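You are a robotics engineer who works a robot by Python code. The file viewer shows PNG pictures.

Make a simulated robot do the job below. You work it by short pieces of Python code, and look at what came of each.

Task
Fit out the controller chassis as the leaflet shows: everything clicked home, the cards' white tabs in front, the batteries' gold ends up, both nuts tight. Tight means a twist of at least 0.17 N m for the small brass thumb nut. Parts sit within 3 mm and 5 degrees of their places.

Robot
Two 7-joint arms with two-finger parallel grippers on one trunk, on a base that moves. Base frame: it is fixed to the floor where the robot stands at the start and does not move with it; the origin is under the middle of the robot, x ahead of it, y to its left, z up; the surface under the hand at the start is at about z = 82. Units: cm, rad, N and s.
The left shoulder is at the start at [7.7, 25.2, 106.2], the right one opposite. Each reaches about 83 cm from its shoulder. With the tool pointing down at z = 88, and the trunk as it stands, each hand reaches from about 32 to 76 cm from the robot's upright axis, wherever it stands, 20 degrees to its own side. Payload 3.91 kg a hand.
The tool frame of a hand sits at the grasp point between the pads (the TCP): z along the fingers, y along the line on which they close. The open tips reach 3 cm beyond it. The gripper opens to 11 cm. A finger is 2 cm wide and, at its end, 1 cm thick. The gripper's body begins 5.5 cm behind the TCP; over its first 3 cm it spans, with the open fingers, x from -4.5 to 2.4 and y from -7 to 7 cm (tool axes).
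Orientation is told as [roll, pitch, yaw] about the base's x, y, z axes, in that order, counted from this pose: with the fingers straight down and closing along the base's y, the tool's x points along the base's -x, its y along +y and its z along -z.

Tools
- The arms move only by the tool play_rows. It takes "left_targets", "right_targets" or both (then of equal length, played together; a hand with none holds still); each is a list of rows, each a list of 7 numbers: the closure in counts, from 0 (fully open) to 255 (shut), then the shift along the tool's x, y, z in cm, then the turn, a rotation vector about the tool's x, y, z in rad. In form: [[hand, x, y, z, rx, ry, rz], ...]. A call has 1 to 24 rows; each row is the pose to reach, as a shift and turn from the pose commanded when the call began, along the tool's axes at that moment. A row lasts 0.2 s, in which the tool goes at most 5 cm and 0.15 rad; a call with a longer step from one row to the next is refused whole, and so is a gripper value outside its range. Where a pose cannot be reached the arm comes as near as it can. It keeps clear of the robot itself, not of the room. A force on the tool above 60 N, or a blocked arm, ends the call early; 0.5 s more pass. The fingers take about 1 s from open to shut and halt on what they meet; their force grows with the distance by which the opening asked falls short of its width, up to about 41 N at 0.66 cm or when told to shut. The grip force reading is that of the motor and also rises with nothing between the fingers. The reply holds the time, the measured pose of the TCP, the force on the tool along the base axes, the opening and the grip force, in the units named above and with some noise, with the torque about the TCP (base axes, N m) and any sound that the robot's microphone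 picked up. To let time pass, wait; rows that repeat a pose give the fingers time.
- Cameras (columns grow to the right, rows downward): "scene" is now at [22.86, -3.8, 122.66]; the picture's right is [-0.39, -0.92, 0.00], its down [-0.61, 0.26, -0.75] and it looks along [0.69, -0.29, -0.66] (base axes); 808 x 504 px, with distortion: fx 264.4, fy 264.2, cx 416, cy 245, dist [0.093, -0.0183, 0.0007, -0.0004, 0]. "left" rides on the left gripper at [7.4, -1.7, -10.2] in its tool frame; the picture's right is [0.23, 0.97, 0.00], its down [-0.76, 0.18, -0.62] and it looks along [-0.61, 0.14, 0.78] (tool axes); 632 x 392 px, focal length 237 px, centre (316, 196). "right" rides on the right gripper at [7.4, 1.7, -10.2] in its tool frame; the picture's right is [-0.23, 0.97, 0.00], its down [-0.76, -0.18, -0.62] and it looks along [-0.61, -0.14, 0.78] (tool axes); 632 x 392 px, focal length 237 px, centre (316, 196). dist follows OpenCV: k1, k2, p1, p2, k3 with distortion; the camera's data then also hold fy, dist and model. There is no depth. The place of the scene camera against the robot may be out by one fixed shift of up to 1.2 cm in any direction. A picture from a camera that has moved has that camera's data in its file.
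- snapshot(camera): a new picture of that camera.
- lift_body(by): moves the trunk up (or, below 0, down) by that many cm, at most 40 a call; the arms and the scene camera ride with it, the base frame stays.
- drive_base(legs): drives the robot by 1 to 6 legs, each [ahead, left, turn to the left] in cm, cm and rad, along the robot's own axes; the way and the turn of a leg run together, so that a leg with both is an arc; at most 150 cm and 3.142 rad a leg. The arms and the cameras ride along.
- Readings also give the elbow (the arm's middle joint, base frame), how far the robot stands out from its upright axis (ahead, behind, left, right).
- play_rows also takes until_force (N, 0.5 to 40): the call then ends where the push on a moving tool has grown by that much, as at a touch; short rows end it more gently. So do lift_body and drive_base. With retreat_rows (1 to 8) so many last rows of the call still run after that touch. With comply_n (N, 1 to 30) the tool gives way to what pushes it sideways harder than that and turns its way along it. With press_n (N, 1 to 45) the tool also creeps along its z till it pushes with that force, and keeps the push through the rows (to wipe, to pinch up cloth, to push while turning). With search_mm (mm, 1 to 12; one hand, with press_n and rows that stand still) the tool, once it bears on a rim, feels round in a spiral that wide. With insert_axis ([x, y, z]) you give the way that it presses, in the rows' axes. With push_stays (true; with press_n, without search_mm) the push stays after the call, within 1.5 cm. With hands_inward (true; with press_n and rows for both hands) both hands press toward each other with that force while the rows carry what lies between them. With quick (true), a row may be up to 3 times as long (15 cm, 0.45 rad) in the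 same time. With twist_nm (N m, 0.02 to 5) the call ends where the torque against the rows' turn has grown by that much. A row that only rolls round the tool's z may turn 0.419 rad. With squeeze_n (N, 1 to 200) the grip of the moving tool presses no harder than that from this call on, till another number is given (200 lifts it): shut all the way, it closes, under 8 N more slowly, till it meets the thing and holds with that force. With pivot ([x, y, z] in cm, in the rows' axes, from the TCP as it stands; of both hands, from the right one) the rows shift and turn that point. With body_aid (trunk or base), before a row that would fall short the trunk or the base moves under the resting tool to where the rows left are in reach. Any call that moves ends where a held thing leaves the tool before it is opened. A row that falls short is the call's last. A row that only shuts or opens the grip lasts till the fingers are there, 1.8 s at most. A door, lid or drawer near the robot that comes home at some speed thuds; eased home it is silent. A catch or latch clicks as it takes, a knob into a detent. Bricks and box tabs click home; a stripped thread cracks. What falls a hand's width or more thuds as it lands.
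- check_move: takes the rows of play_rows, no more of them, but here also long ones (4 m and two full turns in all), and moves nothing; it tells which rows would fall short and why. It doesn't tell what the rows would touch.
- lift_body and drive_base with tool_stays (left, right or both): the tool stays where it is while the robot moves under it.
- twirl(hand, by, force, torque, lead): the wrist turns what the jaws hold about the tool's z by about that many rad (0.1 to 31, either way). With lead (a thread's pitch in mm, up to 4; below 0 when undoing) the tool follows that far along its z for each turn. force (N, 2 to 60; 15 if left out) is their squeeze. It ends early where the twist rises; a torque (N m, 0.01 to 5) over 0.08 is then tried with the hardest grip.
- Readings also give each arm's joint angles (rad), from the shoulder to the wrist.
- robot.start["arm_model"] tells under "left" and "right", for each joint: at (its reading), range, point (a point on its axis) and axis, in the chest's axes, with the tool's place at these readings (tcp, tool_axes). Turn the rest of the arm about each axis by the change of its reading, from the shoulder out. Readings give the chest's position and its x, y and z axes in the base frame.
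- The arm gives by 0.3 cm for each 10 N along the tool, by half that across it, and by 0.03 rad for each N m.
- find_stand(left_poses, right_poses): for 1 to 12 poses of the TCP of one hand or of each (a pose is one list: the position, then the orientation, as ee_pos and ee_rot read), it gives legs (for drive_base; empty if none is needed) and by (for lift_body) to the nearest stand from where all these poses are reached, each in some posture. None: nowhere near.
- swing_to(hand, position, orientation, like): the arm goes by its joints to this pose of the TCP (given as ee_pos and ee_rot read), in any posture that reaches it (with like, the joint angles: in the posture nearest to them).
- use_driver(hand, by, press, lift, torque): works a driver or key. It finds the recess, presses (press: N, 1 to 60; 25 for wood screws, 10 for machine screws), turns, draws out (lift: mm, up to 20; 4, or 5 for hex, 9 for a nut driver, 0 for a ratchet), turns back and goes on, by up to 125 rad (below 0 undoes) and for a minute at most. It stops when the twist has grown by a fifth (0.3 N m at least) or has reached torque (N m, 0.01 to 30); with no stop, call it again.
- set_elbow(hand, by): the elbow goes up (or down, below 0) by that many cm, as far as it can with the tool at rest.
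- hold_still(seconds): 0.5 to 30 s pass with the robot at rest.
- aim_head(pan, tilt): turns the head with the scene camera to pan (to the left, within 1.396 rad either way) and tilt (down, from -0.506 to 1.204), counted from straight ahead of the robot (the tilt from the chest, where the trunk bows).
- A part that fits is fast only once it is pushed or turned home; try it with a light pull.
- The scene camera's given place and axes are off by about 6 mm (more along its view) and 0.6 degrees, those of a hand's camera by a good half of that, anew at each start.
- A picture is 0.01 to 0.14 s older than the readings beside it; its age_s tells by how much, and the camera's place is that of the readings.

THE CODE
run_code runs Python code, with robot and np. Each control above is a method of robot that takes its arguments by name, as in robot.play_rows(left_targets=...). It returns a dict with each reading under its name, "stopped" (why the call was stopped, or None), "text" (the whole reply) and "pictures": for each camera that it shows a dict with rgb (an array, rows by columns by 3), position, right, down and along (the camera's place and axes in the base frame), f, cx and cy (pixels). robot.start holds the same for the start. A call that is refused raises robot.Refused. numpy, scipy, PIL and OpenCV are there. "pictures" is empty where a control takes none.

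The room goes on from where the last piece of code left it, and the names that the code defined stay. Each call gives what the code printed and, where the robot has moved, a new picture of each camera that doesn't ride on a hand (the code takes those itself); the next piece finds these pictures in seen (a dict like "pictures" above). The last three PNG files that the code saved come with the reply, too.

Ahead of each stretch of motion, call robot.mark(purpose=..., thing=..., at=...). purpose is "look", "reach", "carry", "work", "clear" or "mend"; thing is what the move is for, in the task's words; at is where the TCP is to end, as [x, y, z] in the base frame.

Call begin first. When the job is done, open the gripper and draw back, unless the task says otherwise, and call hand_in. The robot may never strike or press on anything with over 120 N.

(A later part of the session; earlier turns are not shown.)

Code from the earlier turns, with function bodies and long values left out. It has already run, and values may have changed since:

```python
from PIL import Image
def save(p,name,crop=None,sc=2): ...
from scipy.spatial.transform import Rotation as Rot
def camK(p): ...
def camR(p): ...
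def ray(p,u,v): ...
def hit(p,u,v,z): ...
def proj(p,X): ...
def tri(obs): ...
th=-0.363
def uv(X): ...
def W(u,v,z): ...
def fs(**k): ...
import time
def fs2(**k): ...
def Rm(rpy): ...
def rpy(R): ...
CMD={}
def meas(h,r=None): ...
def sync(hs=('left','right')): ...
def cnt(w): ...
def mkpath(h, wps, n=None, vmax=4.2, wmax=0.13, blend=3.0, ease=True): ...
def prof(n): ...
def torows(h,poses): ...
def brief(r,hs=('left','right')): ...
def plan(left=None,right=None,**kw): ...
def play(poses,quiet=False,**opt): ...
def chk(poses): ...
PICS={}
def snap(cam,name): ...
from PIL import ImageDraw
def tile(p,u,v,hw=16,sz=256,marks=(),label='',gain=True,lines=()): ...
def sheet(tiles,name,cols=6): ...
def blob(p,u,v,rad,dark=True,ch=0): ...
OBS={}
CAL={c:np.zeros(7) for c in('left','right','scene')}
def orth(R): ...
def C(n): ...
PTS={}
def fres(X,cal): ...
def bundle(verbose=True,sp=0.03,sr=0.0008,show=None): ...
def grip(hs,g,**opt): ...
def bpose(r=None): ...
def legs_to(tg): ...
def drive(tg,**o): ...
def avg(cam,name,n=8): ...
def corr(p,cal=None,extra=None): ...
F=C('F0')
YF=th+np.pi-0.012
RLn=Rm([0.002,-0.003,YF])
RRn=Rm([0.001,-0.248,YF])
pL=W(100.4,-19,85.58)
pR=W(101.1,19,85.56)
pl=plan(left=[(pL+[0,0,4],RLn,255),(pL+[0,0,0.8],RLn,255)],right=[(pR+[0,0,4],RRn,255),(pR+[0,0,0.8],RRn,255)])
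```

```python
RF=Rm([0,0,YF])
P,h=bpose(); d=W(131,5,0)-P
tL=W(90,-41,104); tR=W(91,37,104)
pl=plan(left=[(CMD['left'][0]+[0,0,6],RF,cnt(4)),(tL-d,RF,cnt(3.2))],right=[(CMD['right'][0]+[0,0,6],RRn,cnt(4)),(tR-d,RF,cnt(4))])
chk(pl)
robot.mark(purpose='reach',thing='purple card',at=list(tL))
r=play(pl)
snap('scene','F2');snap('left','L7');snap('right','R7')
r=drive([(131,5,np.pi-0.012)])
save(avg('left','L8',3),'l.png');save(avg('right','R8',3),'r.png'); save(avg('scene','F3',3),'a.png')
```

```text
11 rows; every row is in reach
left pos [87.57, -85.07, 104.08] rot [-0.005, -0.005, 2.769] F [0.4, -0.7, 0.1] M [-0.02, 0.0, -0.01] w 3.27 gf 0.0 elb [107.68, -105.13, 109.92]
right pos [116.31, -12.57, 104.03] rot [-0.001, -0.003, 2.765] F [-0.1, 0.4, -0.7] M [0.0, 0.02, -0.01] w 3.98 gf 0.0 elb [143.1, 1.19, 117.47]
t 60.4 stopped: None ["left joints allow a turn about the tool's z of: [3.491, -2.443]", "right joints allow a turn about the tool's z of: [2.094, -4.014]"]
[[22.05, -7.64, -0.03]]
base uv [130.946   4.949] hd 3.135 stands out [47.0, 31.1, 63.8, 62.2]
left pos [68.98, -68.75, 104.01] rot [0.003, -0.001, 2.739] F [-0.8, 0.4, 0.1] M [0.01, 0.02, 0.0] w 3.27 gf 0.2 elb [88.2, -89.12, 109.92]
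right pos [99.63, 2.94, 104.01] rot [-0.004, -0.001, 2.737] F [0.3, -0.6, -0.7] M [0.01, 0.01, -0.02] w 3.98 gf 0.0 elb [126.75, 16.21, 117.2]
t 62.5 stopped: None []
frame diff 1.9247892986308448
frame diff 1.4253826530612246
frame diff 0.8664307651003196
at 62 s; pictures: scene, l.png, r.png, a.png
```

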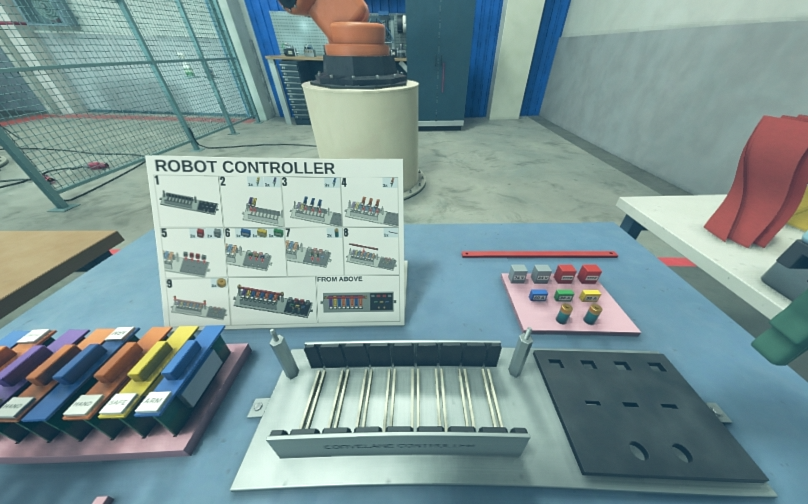

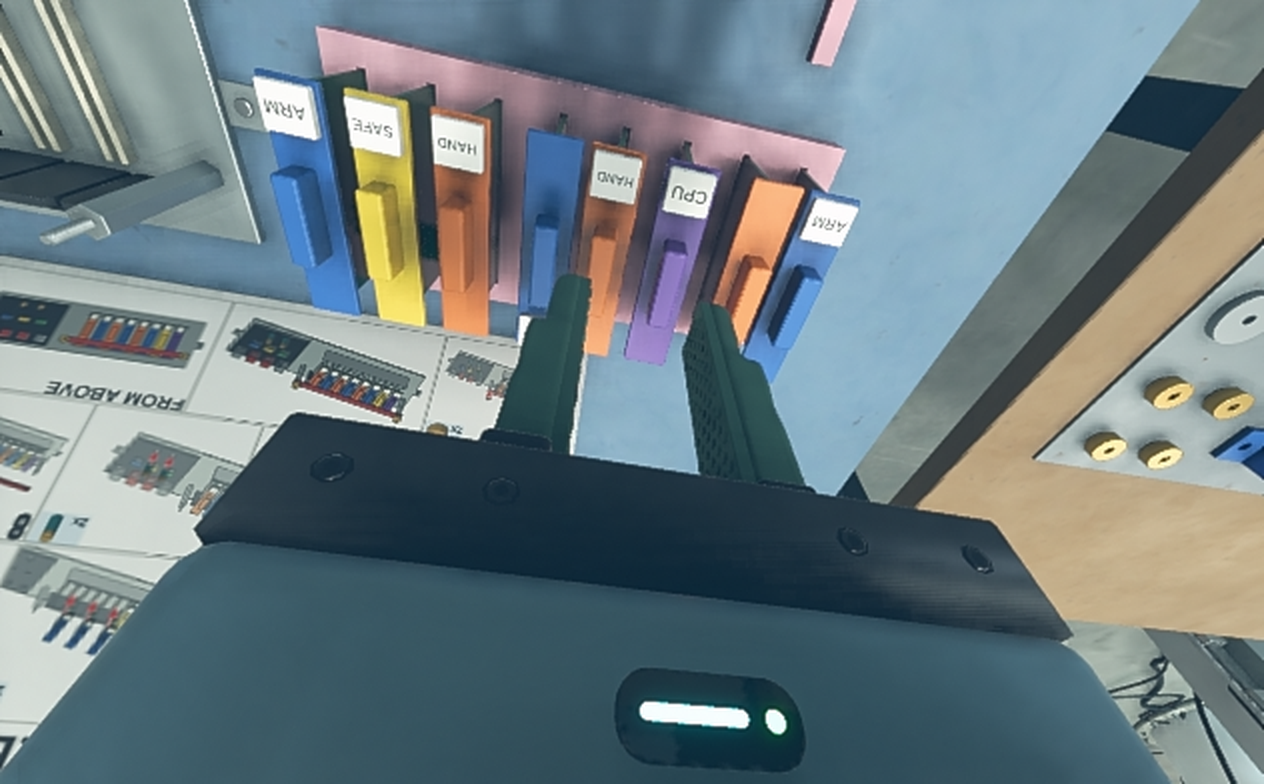

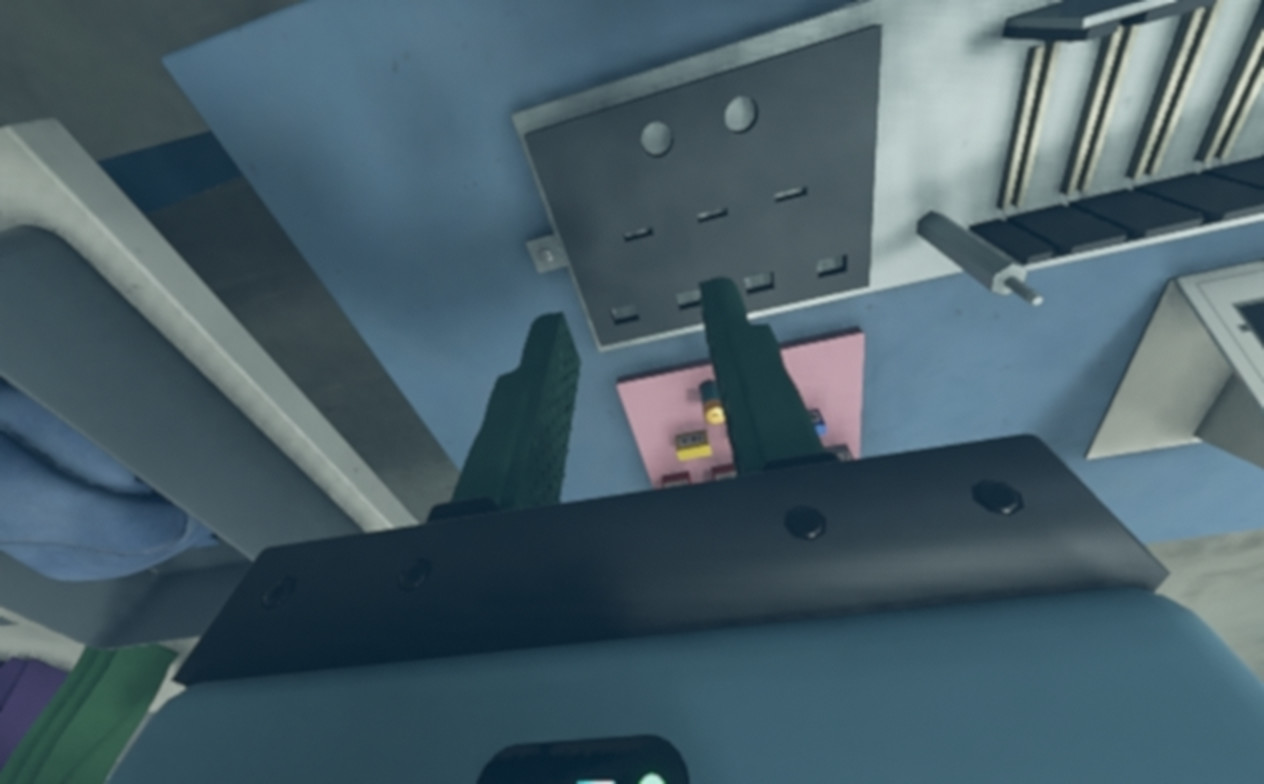

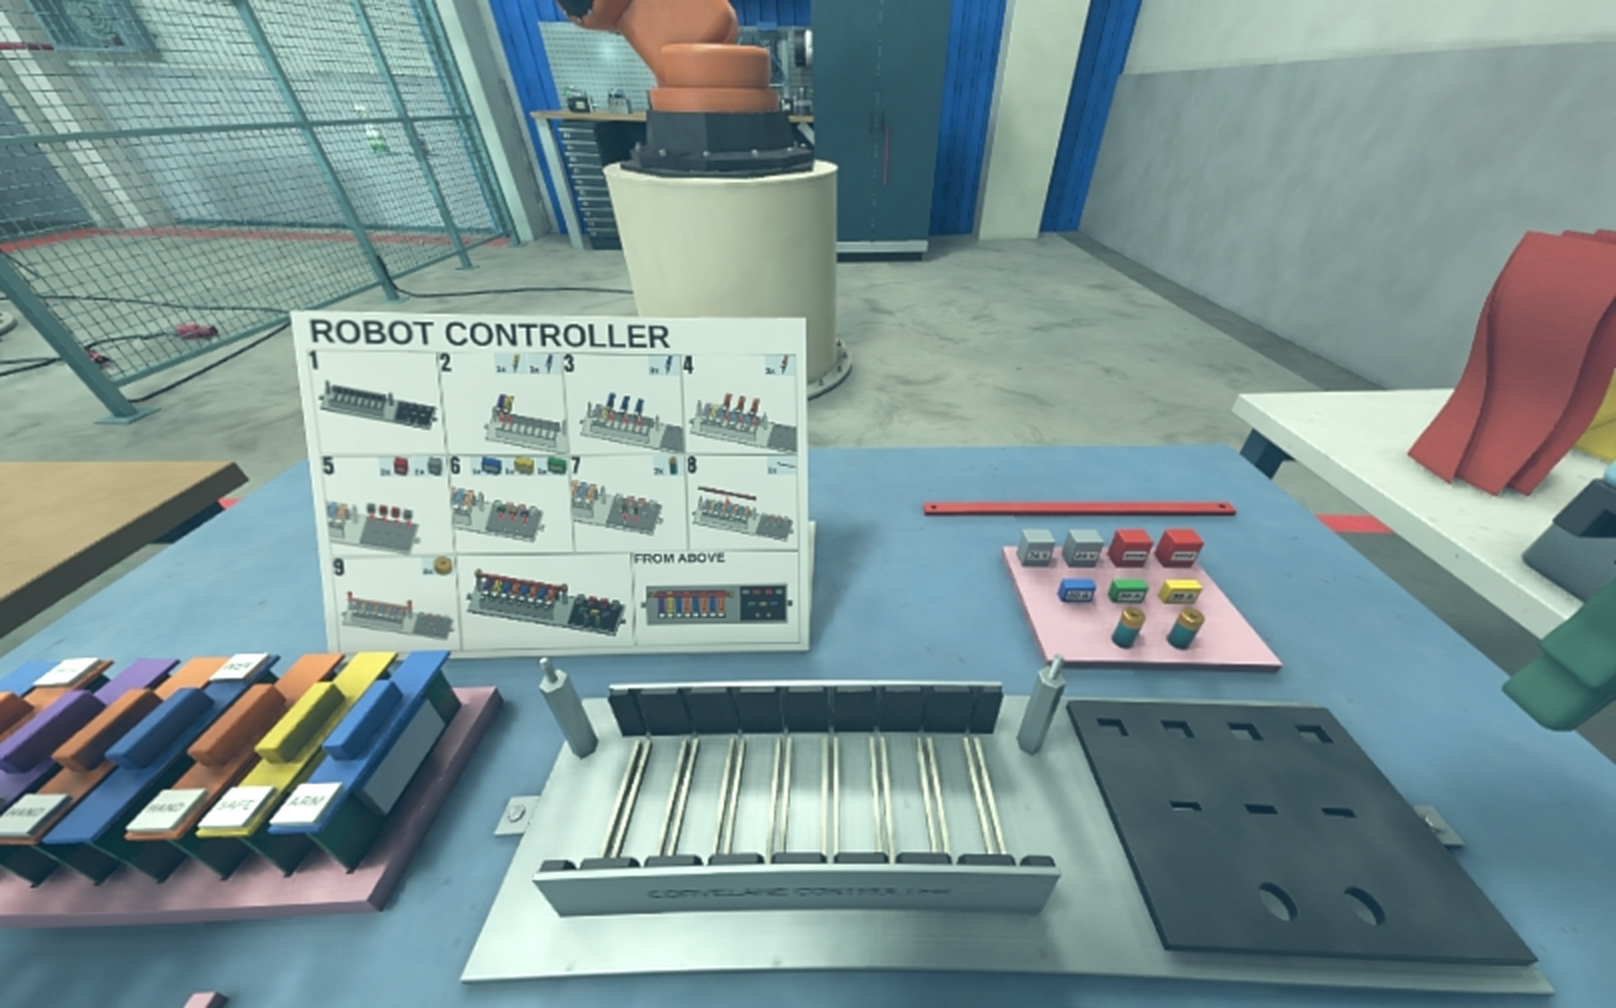

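```python
def view(n,box,sc,name,marks=(),lines=(),st=10,gamma=1.0,rot=False):
    p=PICS[n] if isinstance(n,str) else n
    a=np.asarray(p['rgb']).astype(float); a=(255*(a/255)**gamma).astype(np.uint8)
    im=Image.fromarray(a).crop(box); im=im.resize((int(im.width*sc),int(im.height*sc)),Image.BICUBIC); d=ImageDraw.Draw(im); u0,v0=box[:2]
    for x in range(box[0],box[2]):
        if x%st==0: d.line([((x-u0)*sc,0),((x-u0)*sc,6)],fill=(255,255,0)); d.text(((x-u0)*sc+2,5),str(x),fill=(255,255,0))
    for y in range(box[1],box[3]):
        if y%st==0: d.line([(0,(y-v0)*sc),(6,(y-v0)*sc)],fill=(255,255,0)); d.text((8,(y-v0)*sc-5),str(y),fill=(255,255,0))
    for m in marks:
        x,y=(m[0]-u0)*sc,(m[1]-v0)*sc; d.line([(x-4,y),(x+4,y)],fill=(255,0,255)); d.line([(x,y-4),(x,y+4)],fill=(255,0,255))
    for ln in lines: d.line([((m[0]-u0)*sc,(m[1]-v0)*sc) for m in ln],fill=(0,255,0))
    if name: im.save(name)
    return im
view('F3',(150,170,410,330),6,'a.png',st=1000)
view('L8',(120,5,440,205),6,'b.png',gamma=0.8)
view('F3',(0,315,260,475),7,'c.png',gamma=0.8)
```

```text
at 62 s; pictures: a.png, b.png, c.png
```

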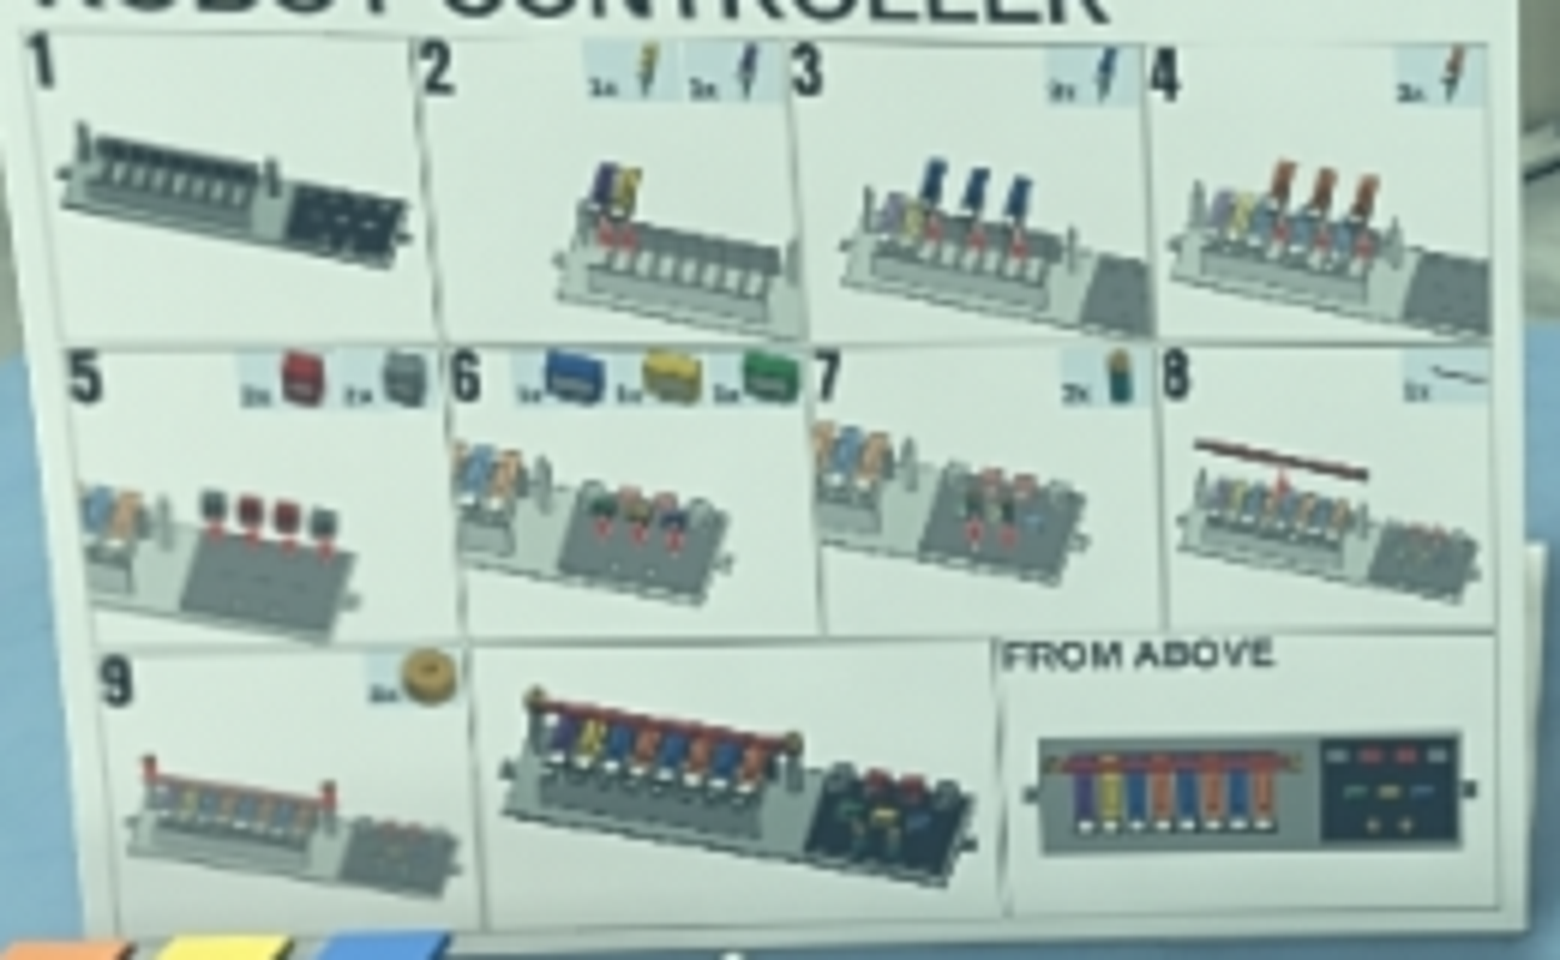

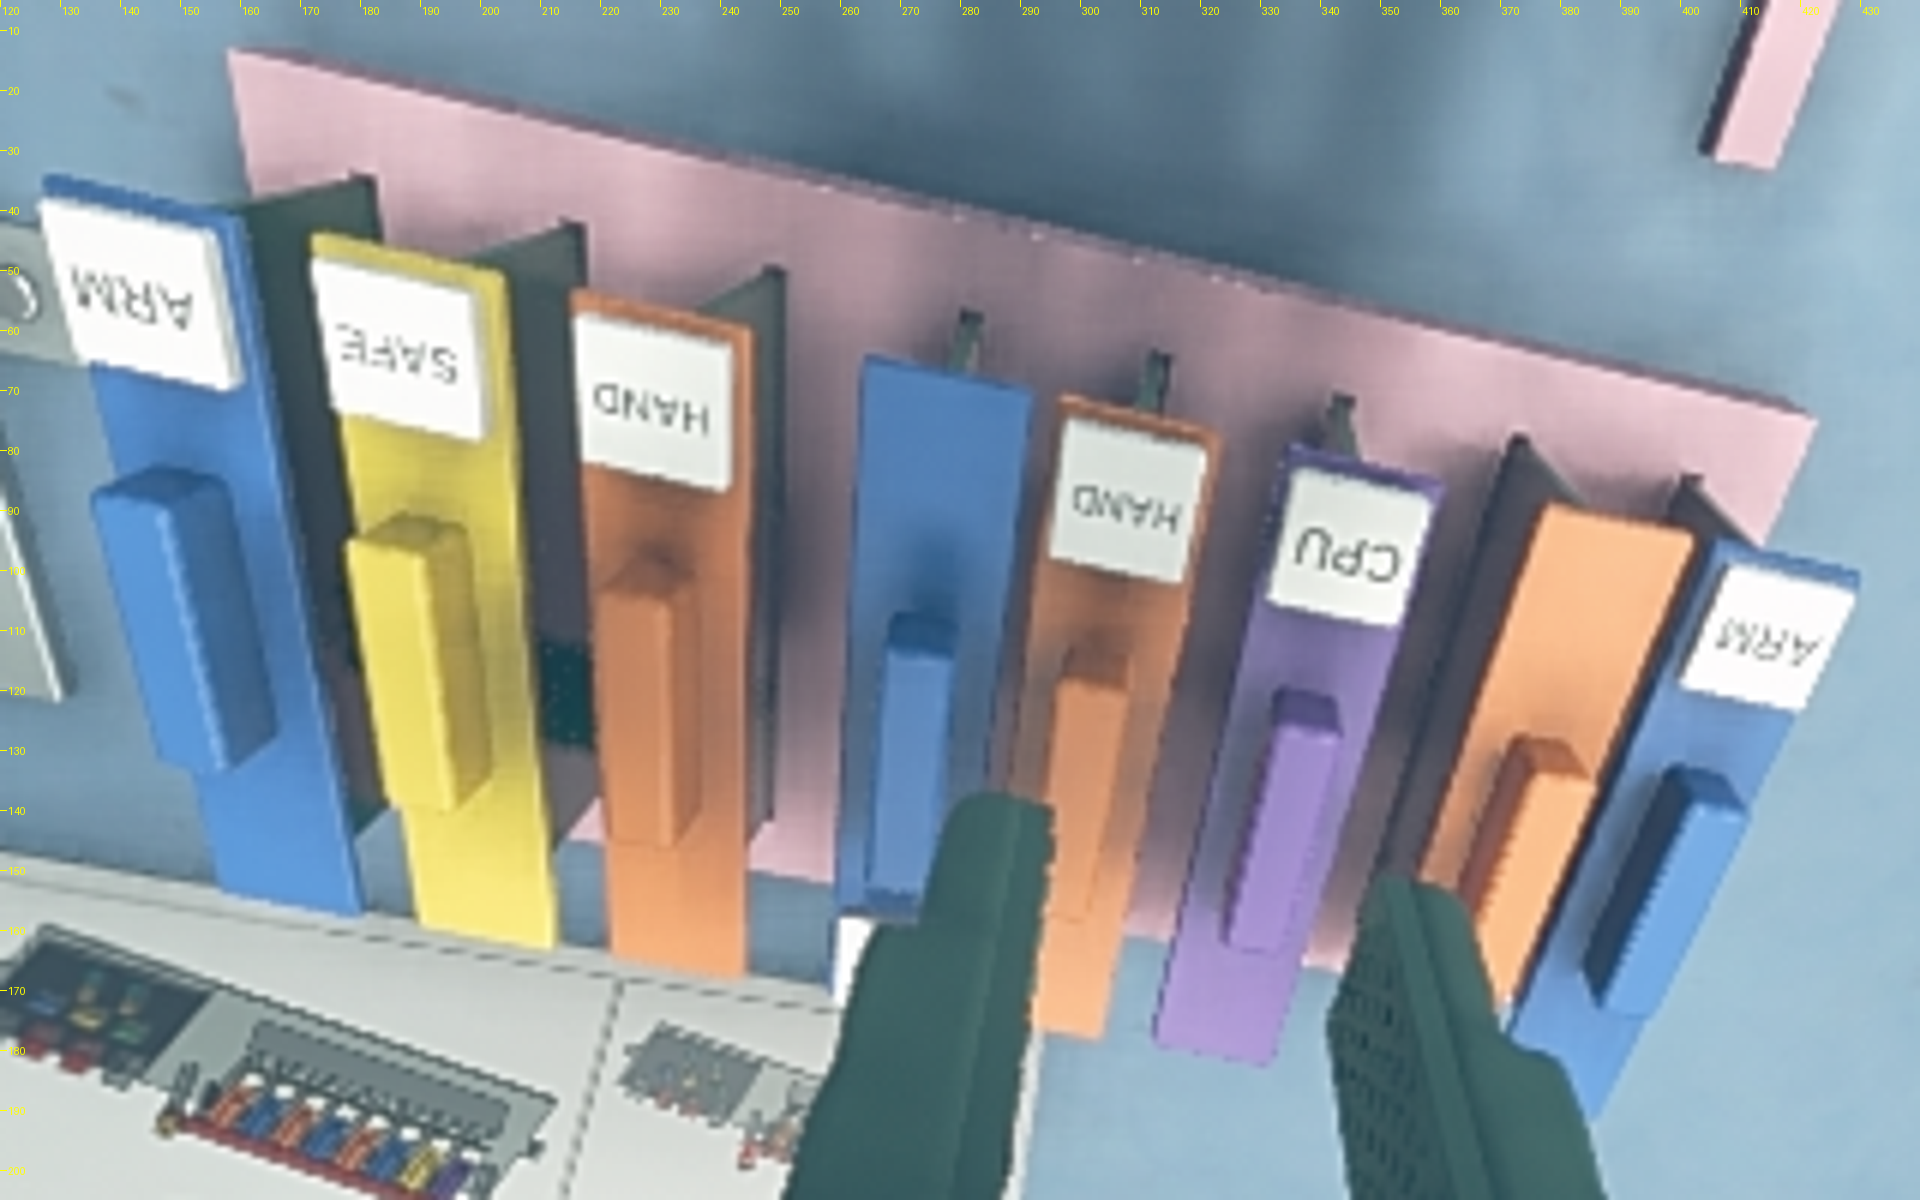

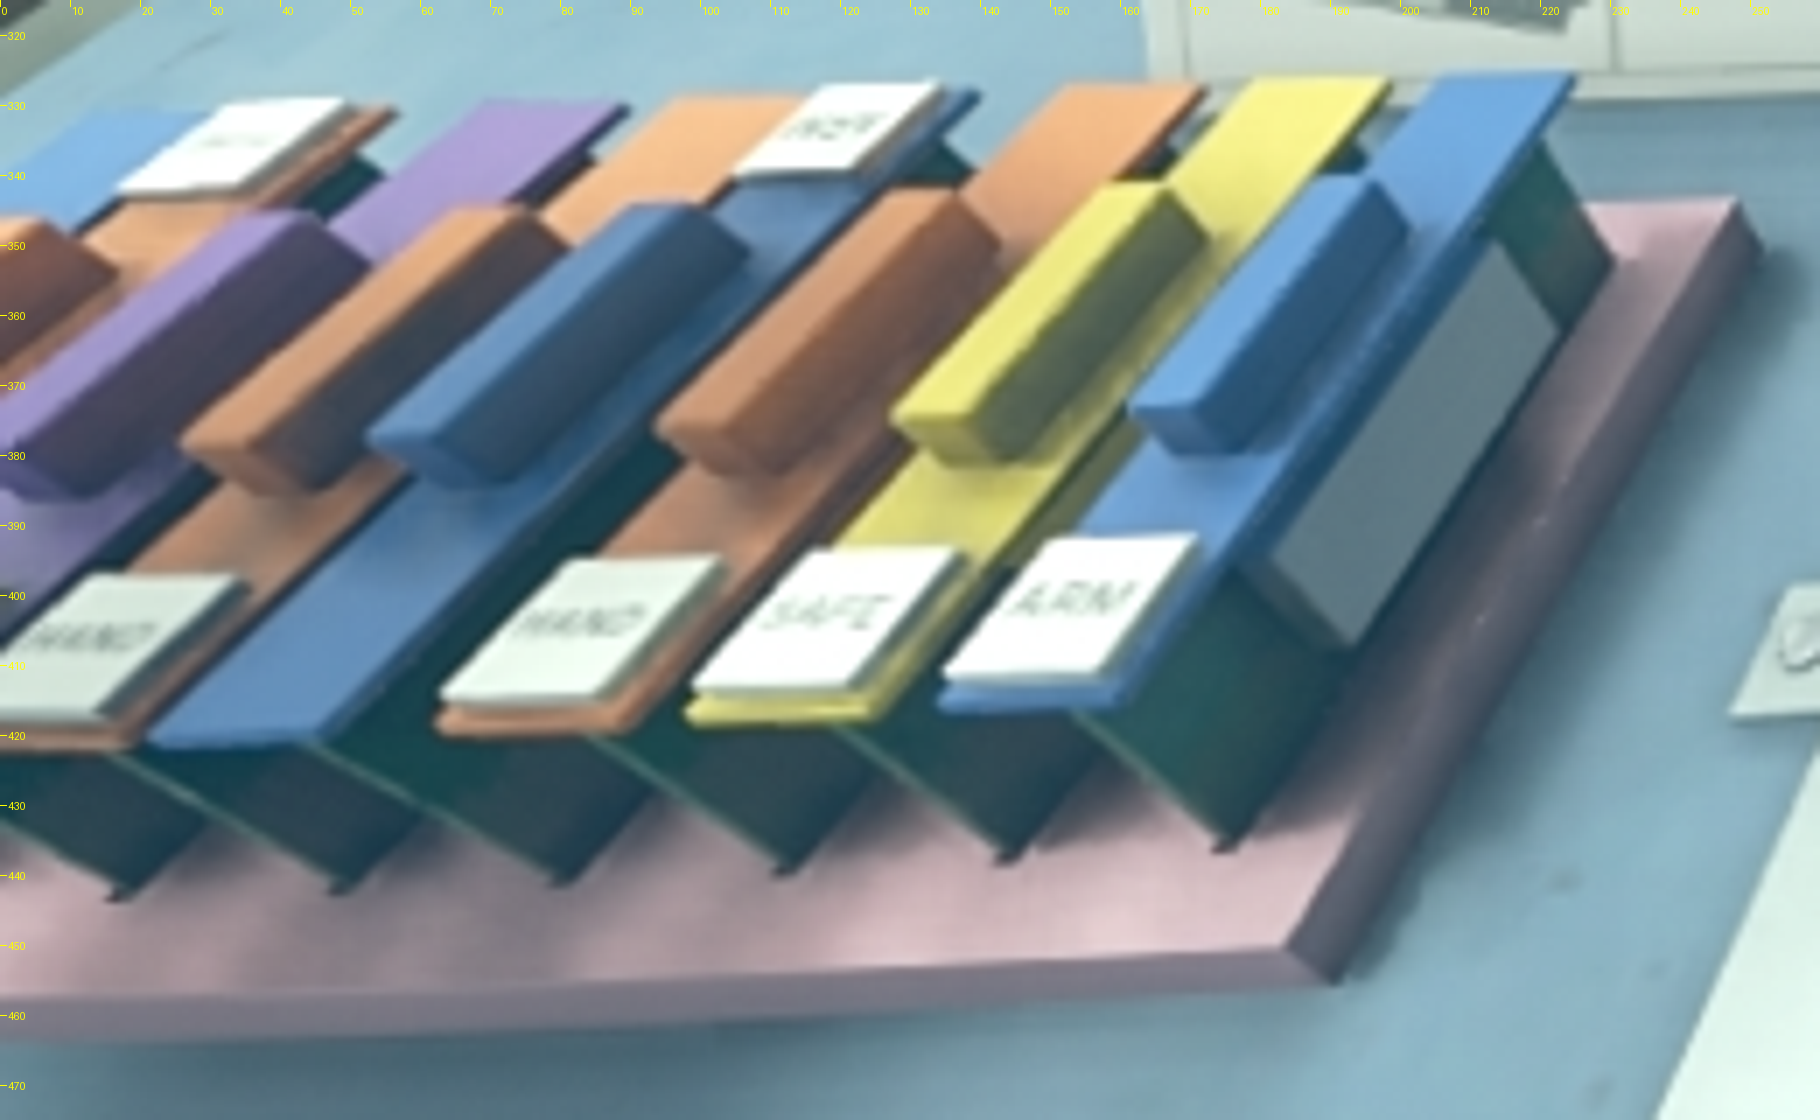

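```python
view('F3',(225,320,545,495),6,'a.png',gamma=0.8)
view('R8',(400,0,632,165),7,'b.png',gamma=0.7)
view('L8',(0,0,150,130),8,'c.png',gamma=0.7)
```

```text
at 62 s; pictures: a.png, b.png, c.png
```

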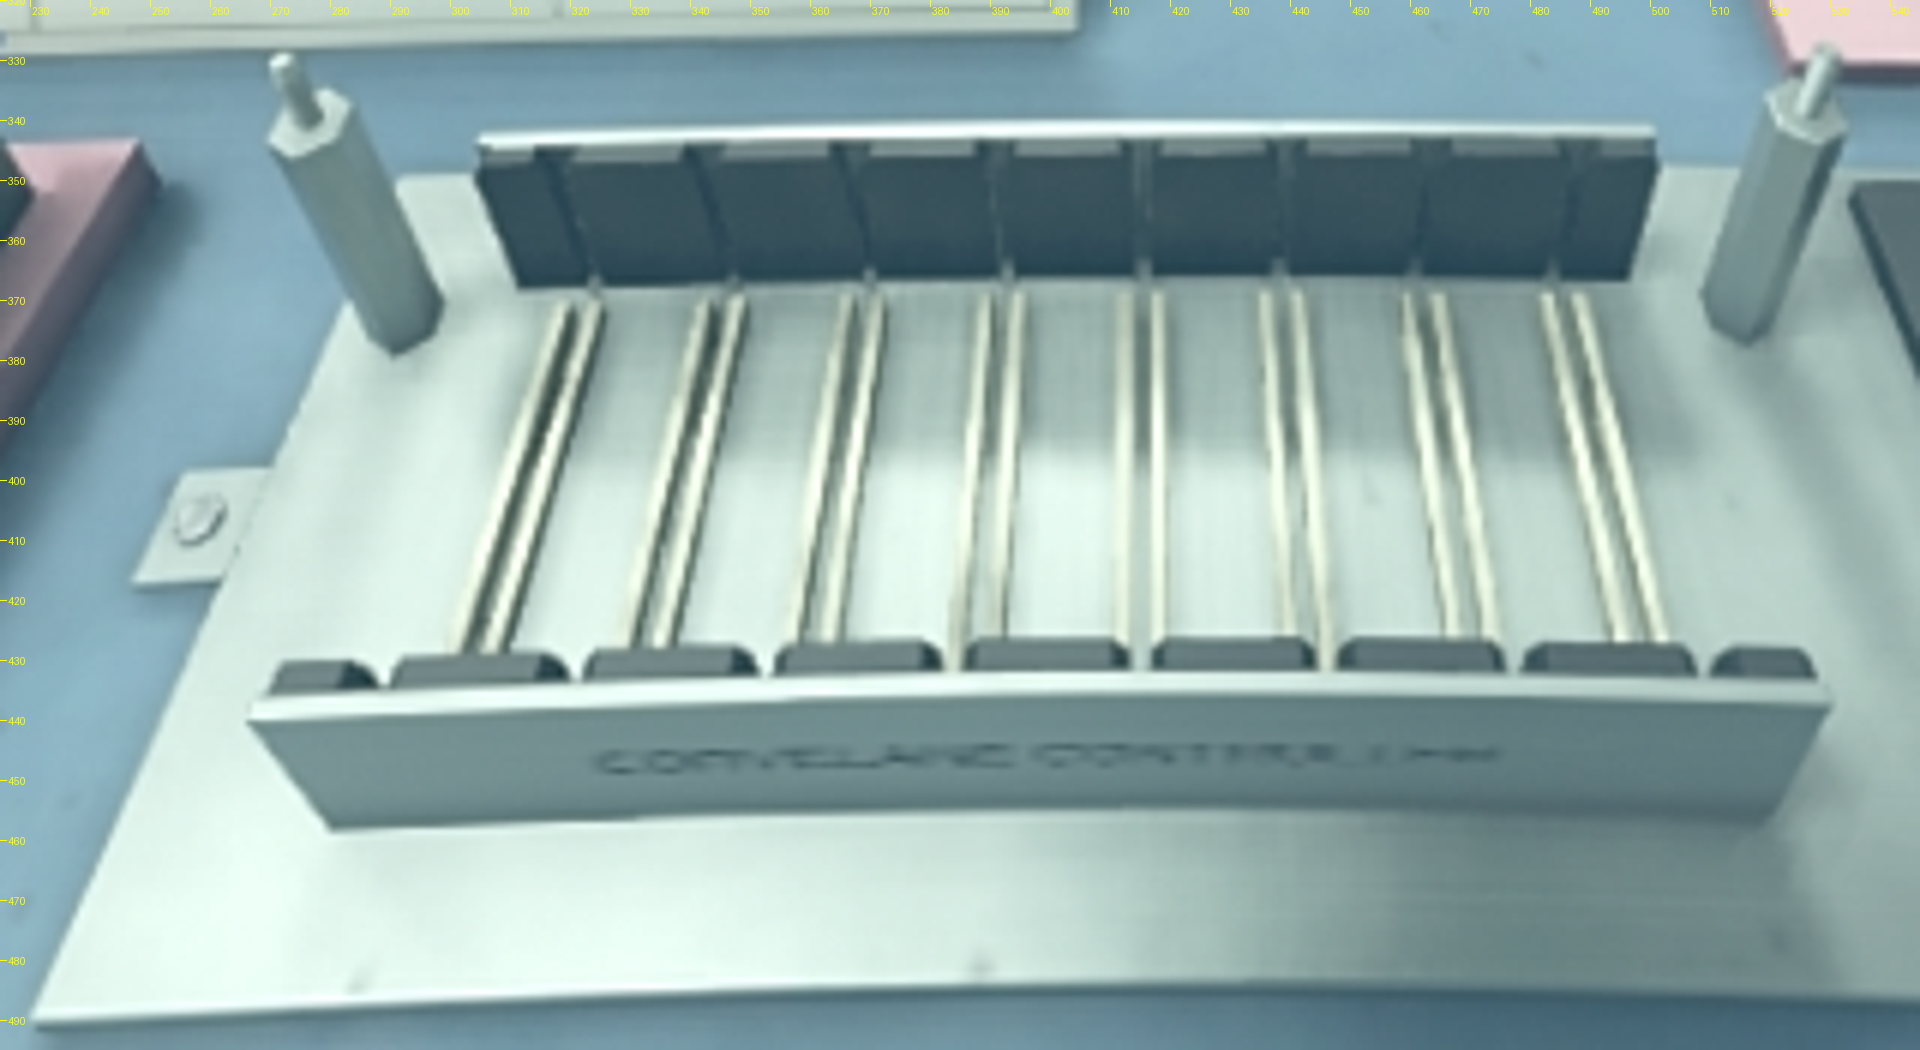

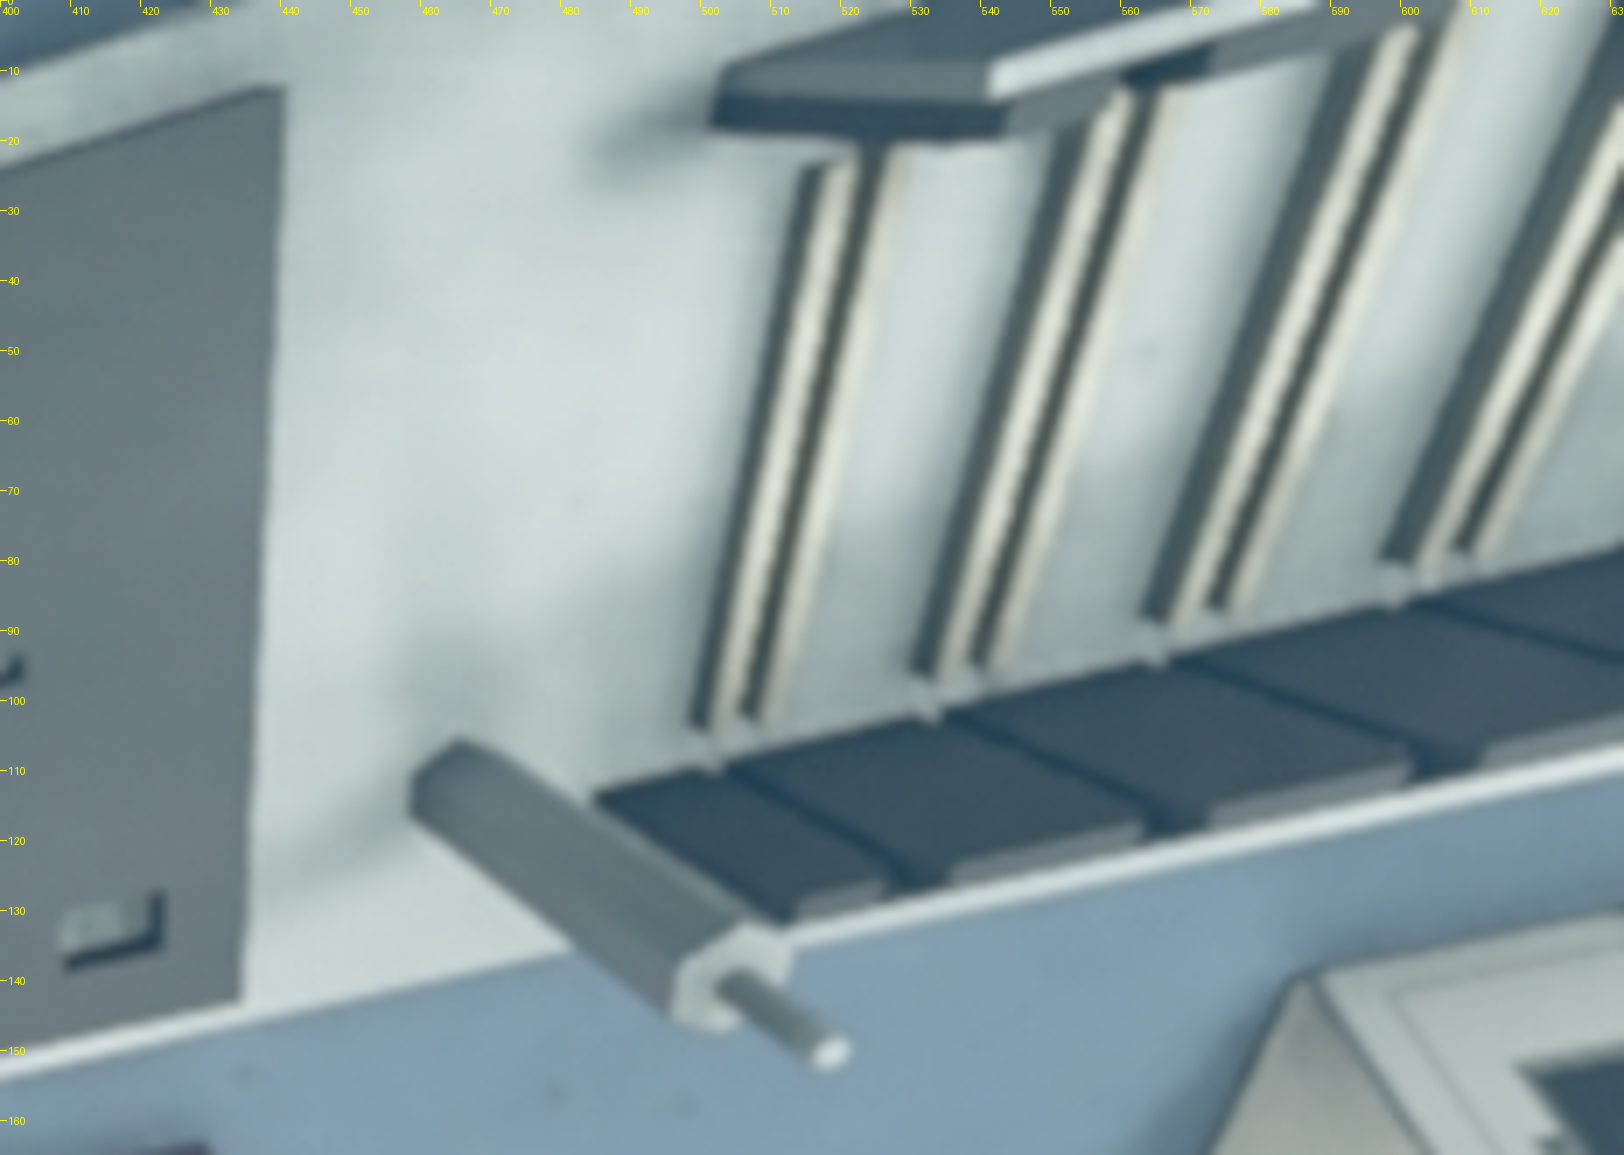

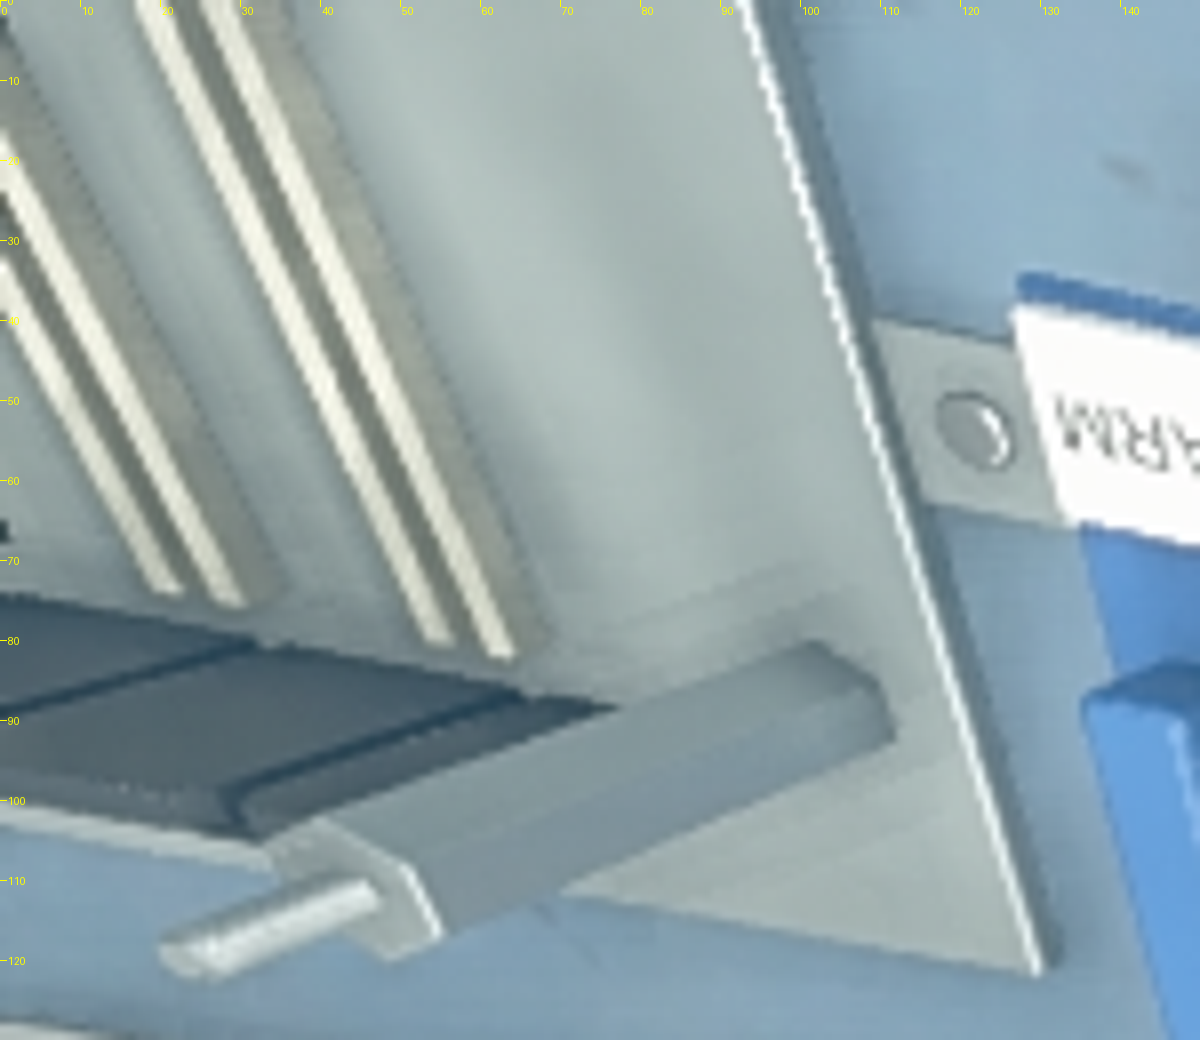

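```python
def add(k,**o): OBS.setdefault(k,{}).update(o)
add('studL',F3=(272.3,330.8),L8=(23.2,120)); add('studR',F3=(529.3,329.0),R8=(518.7,150.4))
add('chFL',F3=(230.2,490.2)); add('chBL',F3=(291.3,349.2),L8=(130.2,121.9)); add('screwL',F3=(257.7,406.5),L8=(121,54))
add('cageFL',F3=(266,440)); add('cageFR',F3=(530.2,437.7),R8=(541.4,9.0)); add('cageFRi',F3=(528.7,433.8),R8=(541.7,14.1))
add('blkBR',F3=(496.7,366.5),R8=(484.4,113.9))
add('r1l',F3=(319,370.2),L8=(62.5,82.4)); add('r1r',F3=(324.3,370),L8=(55,80.9)); add('r2l',F3=(342.5,369.5),L8=(29.5,75.9)); add('r2r',F3=(347.8,369.3),L8=(21.5,74.4))
add('r8l',F3=(482.8,368.5),R8=(509.6,102.4)); add('r8r',F3=(488.3,368.5),R8=(503.1,104))
add('foamFR',F3=(183.6,450),L8=(157.8,12.7),F0=(319.7,302))
for k,a,b in [('t0BR',(171.1,391.4),(133,65.3)),('t0FR',(157.7,411),(126.5,37.7)),('t0FL',(134.6,411.7),(155.5,43.2)),('t0BL',(149.4,391.9),(158.7,70.2)),
 ('t1BR',(137.3,393.1),(176,73.7)),('t1FR',(120.7,413.1),(171.8,47.8)),('t1FL',(98.9,413.6),(198.7,52.8)),('t1BL',(116,393.6),(200.7,78.7)),
 ('t2BR',(103.4,394.3),(217,82)),('t2FR',(84.6,414.7),(215.7,56.7)),('t2FL',(62.6,415.1),(242.2,62)),('t2BL',(81.4,395),(241.3,87.2)),
 ('t4BR',(34.6,396.7),(294.8,97.7)),('t4FR',(13.9,416.9),(297,74.2)),('t4BL',(14,397),(317,102.5)),
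 ('p0BR',(225.1,325.6),(156.5,153)),('p0BL',(205.7,325.9),(180,157.7)),('p1BR',(198.6,326),(190,159.2)),('p1BL',(179.4,326.3),(212.3,163.3)),('p5BR',(89.4,329.7),(312,178.8)),('p5BL',(69.1,329.4),(332.2,183))]: add(k,F3=a,L8=b)
for k in('pk1','pk2','tabFL'): OBS.pop(k,None)
t0=time.time(); bundle(); print(time.time()-t0)
view('F3',(525,335,785,495),6,'a.png',gamma=0.7)
view('R8',(245,0,450,250),5.5,'b.png',gamma=0.7)
view('F3',(490,255,650,345),10,'c.png',gamma=0.9)
```

```text
left [-0.2728, 0.1342, -0.2553, -0.0068, -0.0004, 0.0034, -0.0024] sd [0.034, 0.049, 0.106, 0.002, 0.002, 0.001, 0.003]
right [-0.0954, -0.1239, 0.1859, 0.002, -0.0039, -0.0023, 0.0042] sd [0.027, 0.051, 0.108, 0.002, 0.001, 0.001, 0.004]
scene [0.0799, -0.1759, 0.3163, -0.0103, -0.0036, 0.0069, -0.0015] sd [0.112, 0.306, 0.252, 0.003, 0.002, 0.001, 0.004]
shift [-0.401  0.407 -0.05 ] cost 57.349527974240814
nutA [49.888  1.887 83.484] uv [45.967 19.478 83.484] sd [0.06 0.03 0.09]
nutB [ 47.646 -19.685  83.48 ] uv [51.532 -1.484 83.48 ] sd [0.06 0.04 0.09]
barR [56.876 -2.026 82.741] uv [53.889 18.302 82.741] sd [0.08 0.04 0.11]
barL [69.484 29.883 82.742] uv [54.346 52.608 82.742] sd [0.13 0.12 0.11]
standNL [ 53.433 -16.591  82.236] uv [55.842  3.463 82.236] sd [0.07 0.05 0.1 ]
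standNR [ 38.138 -55.805  82.247] uv [ 55.468 -38.626  82.247] sd [0.08 0.14 0.1 ]
chFL [ 84.491 -48.724  82.529] uv [ 96.286 -15.548  82.529] sd [0.07 0.06 0.11]
screwL [ 76.069 -46.887  82.368] uv [ 87.76  -16.822  82.368] sd [0.07 0.06 0.11]
cageFL [ 83.663 -43.725  88.071] uv [ 93.737 -11.169  88.071] sd [0.08 0.07 0.12]
studL [ 73.104 -42.341  93.117] uv [ 83.374 -13.624  93.117] sd [0.06 0.07 0.1 ]
studR [ 85.844 -10.63   93.591] uv [84.025 20.544 93.591] sd [0.09 0.06 0.12]
chBL [ 68.597 -42.673  82.506] uv [ 79.279 -15.534  82.506] sd [0.08 0.07 0.13]
cageFR [ 94.398 -16.594  88.491] uv [94.139 18.006 88.491] sd [0.07 0.07 0.13]
cageFRi [ 94.055 -16.52   88.574] uv [93.792 17.953 88.574] sd [0.07 0.07 0.13]
blkBR [ 84.218 -12.545  83.201] uv [83.184 18.176 83.201] sd [0.11 0.07 0.16]
r1l [ 74.644 -38.558  83.282] uv [83.471 -9.541 83.282] sd [0.07 0.08 0.12]
r1r [ 74.941 -37.807  83.283] uv [83.482 -8.733 83.283] sd [0.07 0.08 0.12]
r2l [ 75.933 -35.215  83.218] uv [83.489 -5.958 83.218] sd [0.07 0.08 0.12]
r2r [ 76.234 -34.451  83.236] uv [83.5   -5.137 83.236] sd [0.07 0.08 0.12]
r8l [ 84.18  -15.137  83.825] uv [84.07  15.74  83.825] sd [0.11 0.07 0.15]
r8r [ 84.523 -14.408  83.944] uv [84.131 16.543 83.944] sd [0.11 0.07 0.15]
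foamFR [ 78.66  -53.968  83.692] uv [ 92.697 -22.52   83.692] sd [0.07 0.05 0.11]
t0BR [ 75.216 -53.264  90.593] uv [ 89.227 -23.085  90.593] sd [0.06 0.05 0.1 ]
t0FR [ 77.126 -53.947  90.465] uv [ 91.256 -23.045  90.465] sd [0.06 0.05 0.1 ]
t0FL [ 76.322 -56.109  90.524] uv [ 91.272 -25.353  90.524] sd [0.06 0.05 0.11]
t0BL [ 74.458 -55.353  90.748] uv [ 89.261 -25.307  90.748] sd [0.06 0.05 0.11]
t1BR [ 73.924 -56.646  90.597] uv [ 89.221 -26.705  90.597] sd [0.06 0.05 0.11]
t1FR [ 75.831 -57.376  90.592] uv [ 91.262 -26.712  90.592] sd [0.06 0.05 0.11]
t1FL [ 75.052 -59.421  90.601] uv [ 91.261 -28.899  90.601] sd [0.06 0.05 0.11]
t1BL [ 73.151 -58.69   90.706] uv [ 89.224 -28.891  90.706] sd [0.06 0.05 0.11]
t2BR [ 72.614 -59.995  90.618] uv [ 89.185 -30.302  90.618] sd [0.06 0.05 0.11]
t2FR [ 74.542 -60.756  90.596] uv [ 91.258 -30.329  90.596] sd [0.06 0.05 0.11]
t2FL [ 73.719 -62.845  90.575] uv [ 91.23  -32.574  90.575] sd [0.06 0.05 0.12]
t2BL [ 71.822 -62.081  90.727] uv [ 89.186 -32.533  90.727] sd [0.06 0.05 0.12]
t4BR [ 69.988 -66.754  90.643] uv [ 89.131 -37.553  90.643] sd [0.07 0.05 0.13]
t4FR [ 71.949 -67.419  90.615] uv [ 91.199 -37.478  90.615] sd [0.07 0.05 0.13]
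t4BL [ 69.185 -68.785  90.683] uv [ 89.101 -39.736  90.683] sd [0.07 0.05 0.13]
p0BR [ 66.629 -49.64   90.031] uv [ 79.914 -22.746  90.031] sd [0.07 0.06 0.11]
p0BL [ 65.678 -52.086  90.17 ] uv [ 79.893 -25.371  90.17 ] sd [0.07 0.06 0.11]
p1BR [ 65.233 -53.047  90.079] uv [ 79.818 -26.427  90.079] sd [0.08 0.06 0.11]
p1BL [ 64.318 -55.427  90.187] uv [ 79.808 -28.977  90.187] sd [0.08 0.06 0.12]
p5BR [ 59.98  -66.555  90.067] uv [ 79.703 -40.92   90.067] sd [0.1  0.06 0.14]
p5BL [ 58.989 -68.952  90.196] uv [ 79.629 -43.513  90.196] sd [0.1  0.06 0.15]
fing [0.989 0.128 3.006] uv [0.879 0.471 3.006] sd [0.01 0.03 0.06]
19.063969373703003
at 62 s; pictures: a.png, b.png, c.png
```

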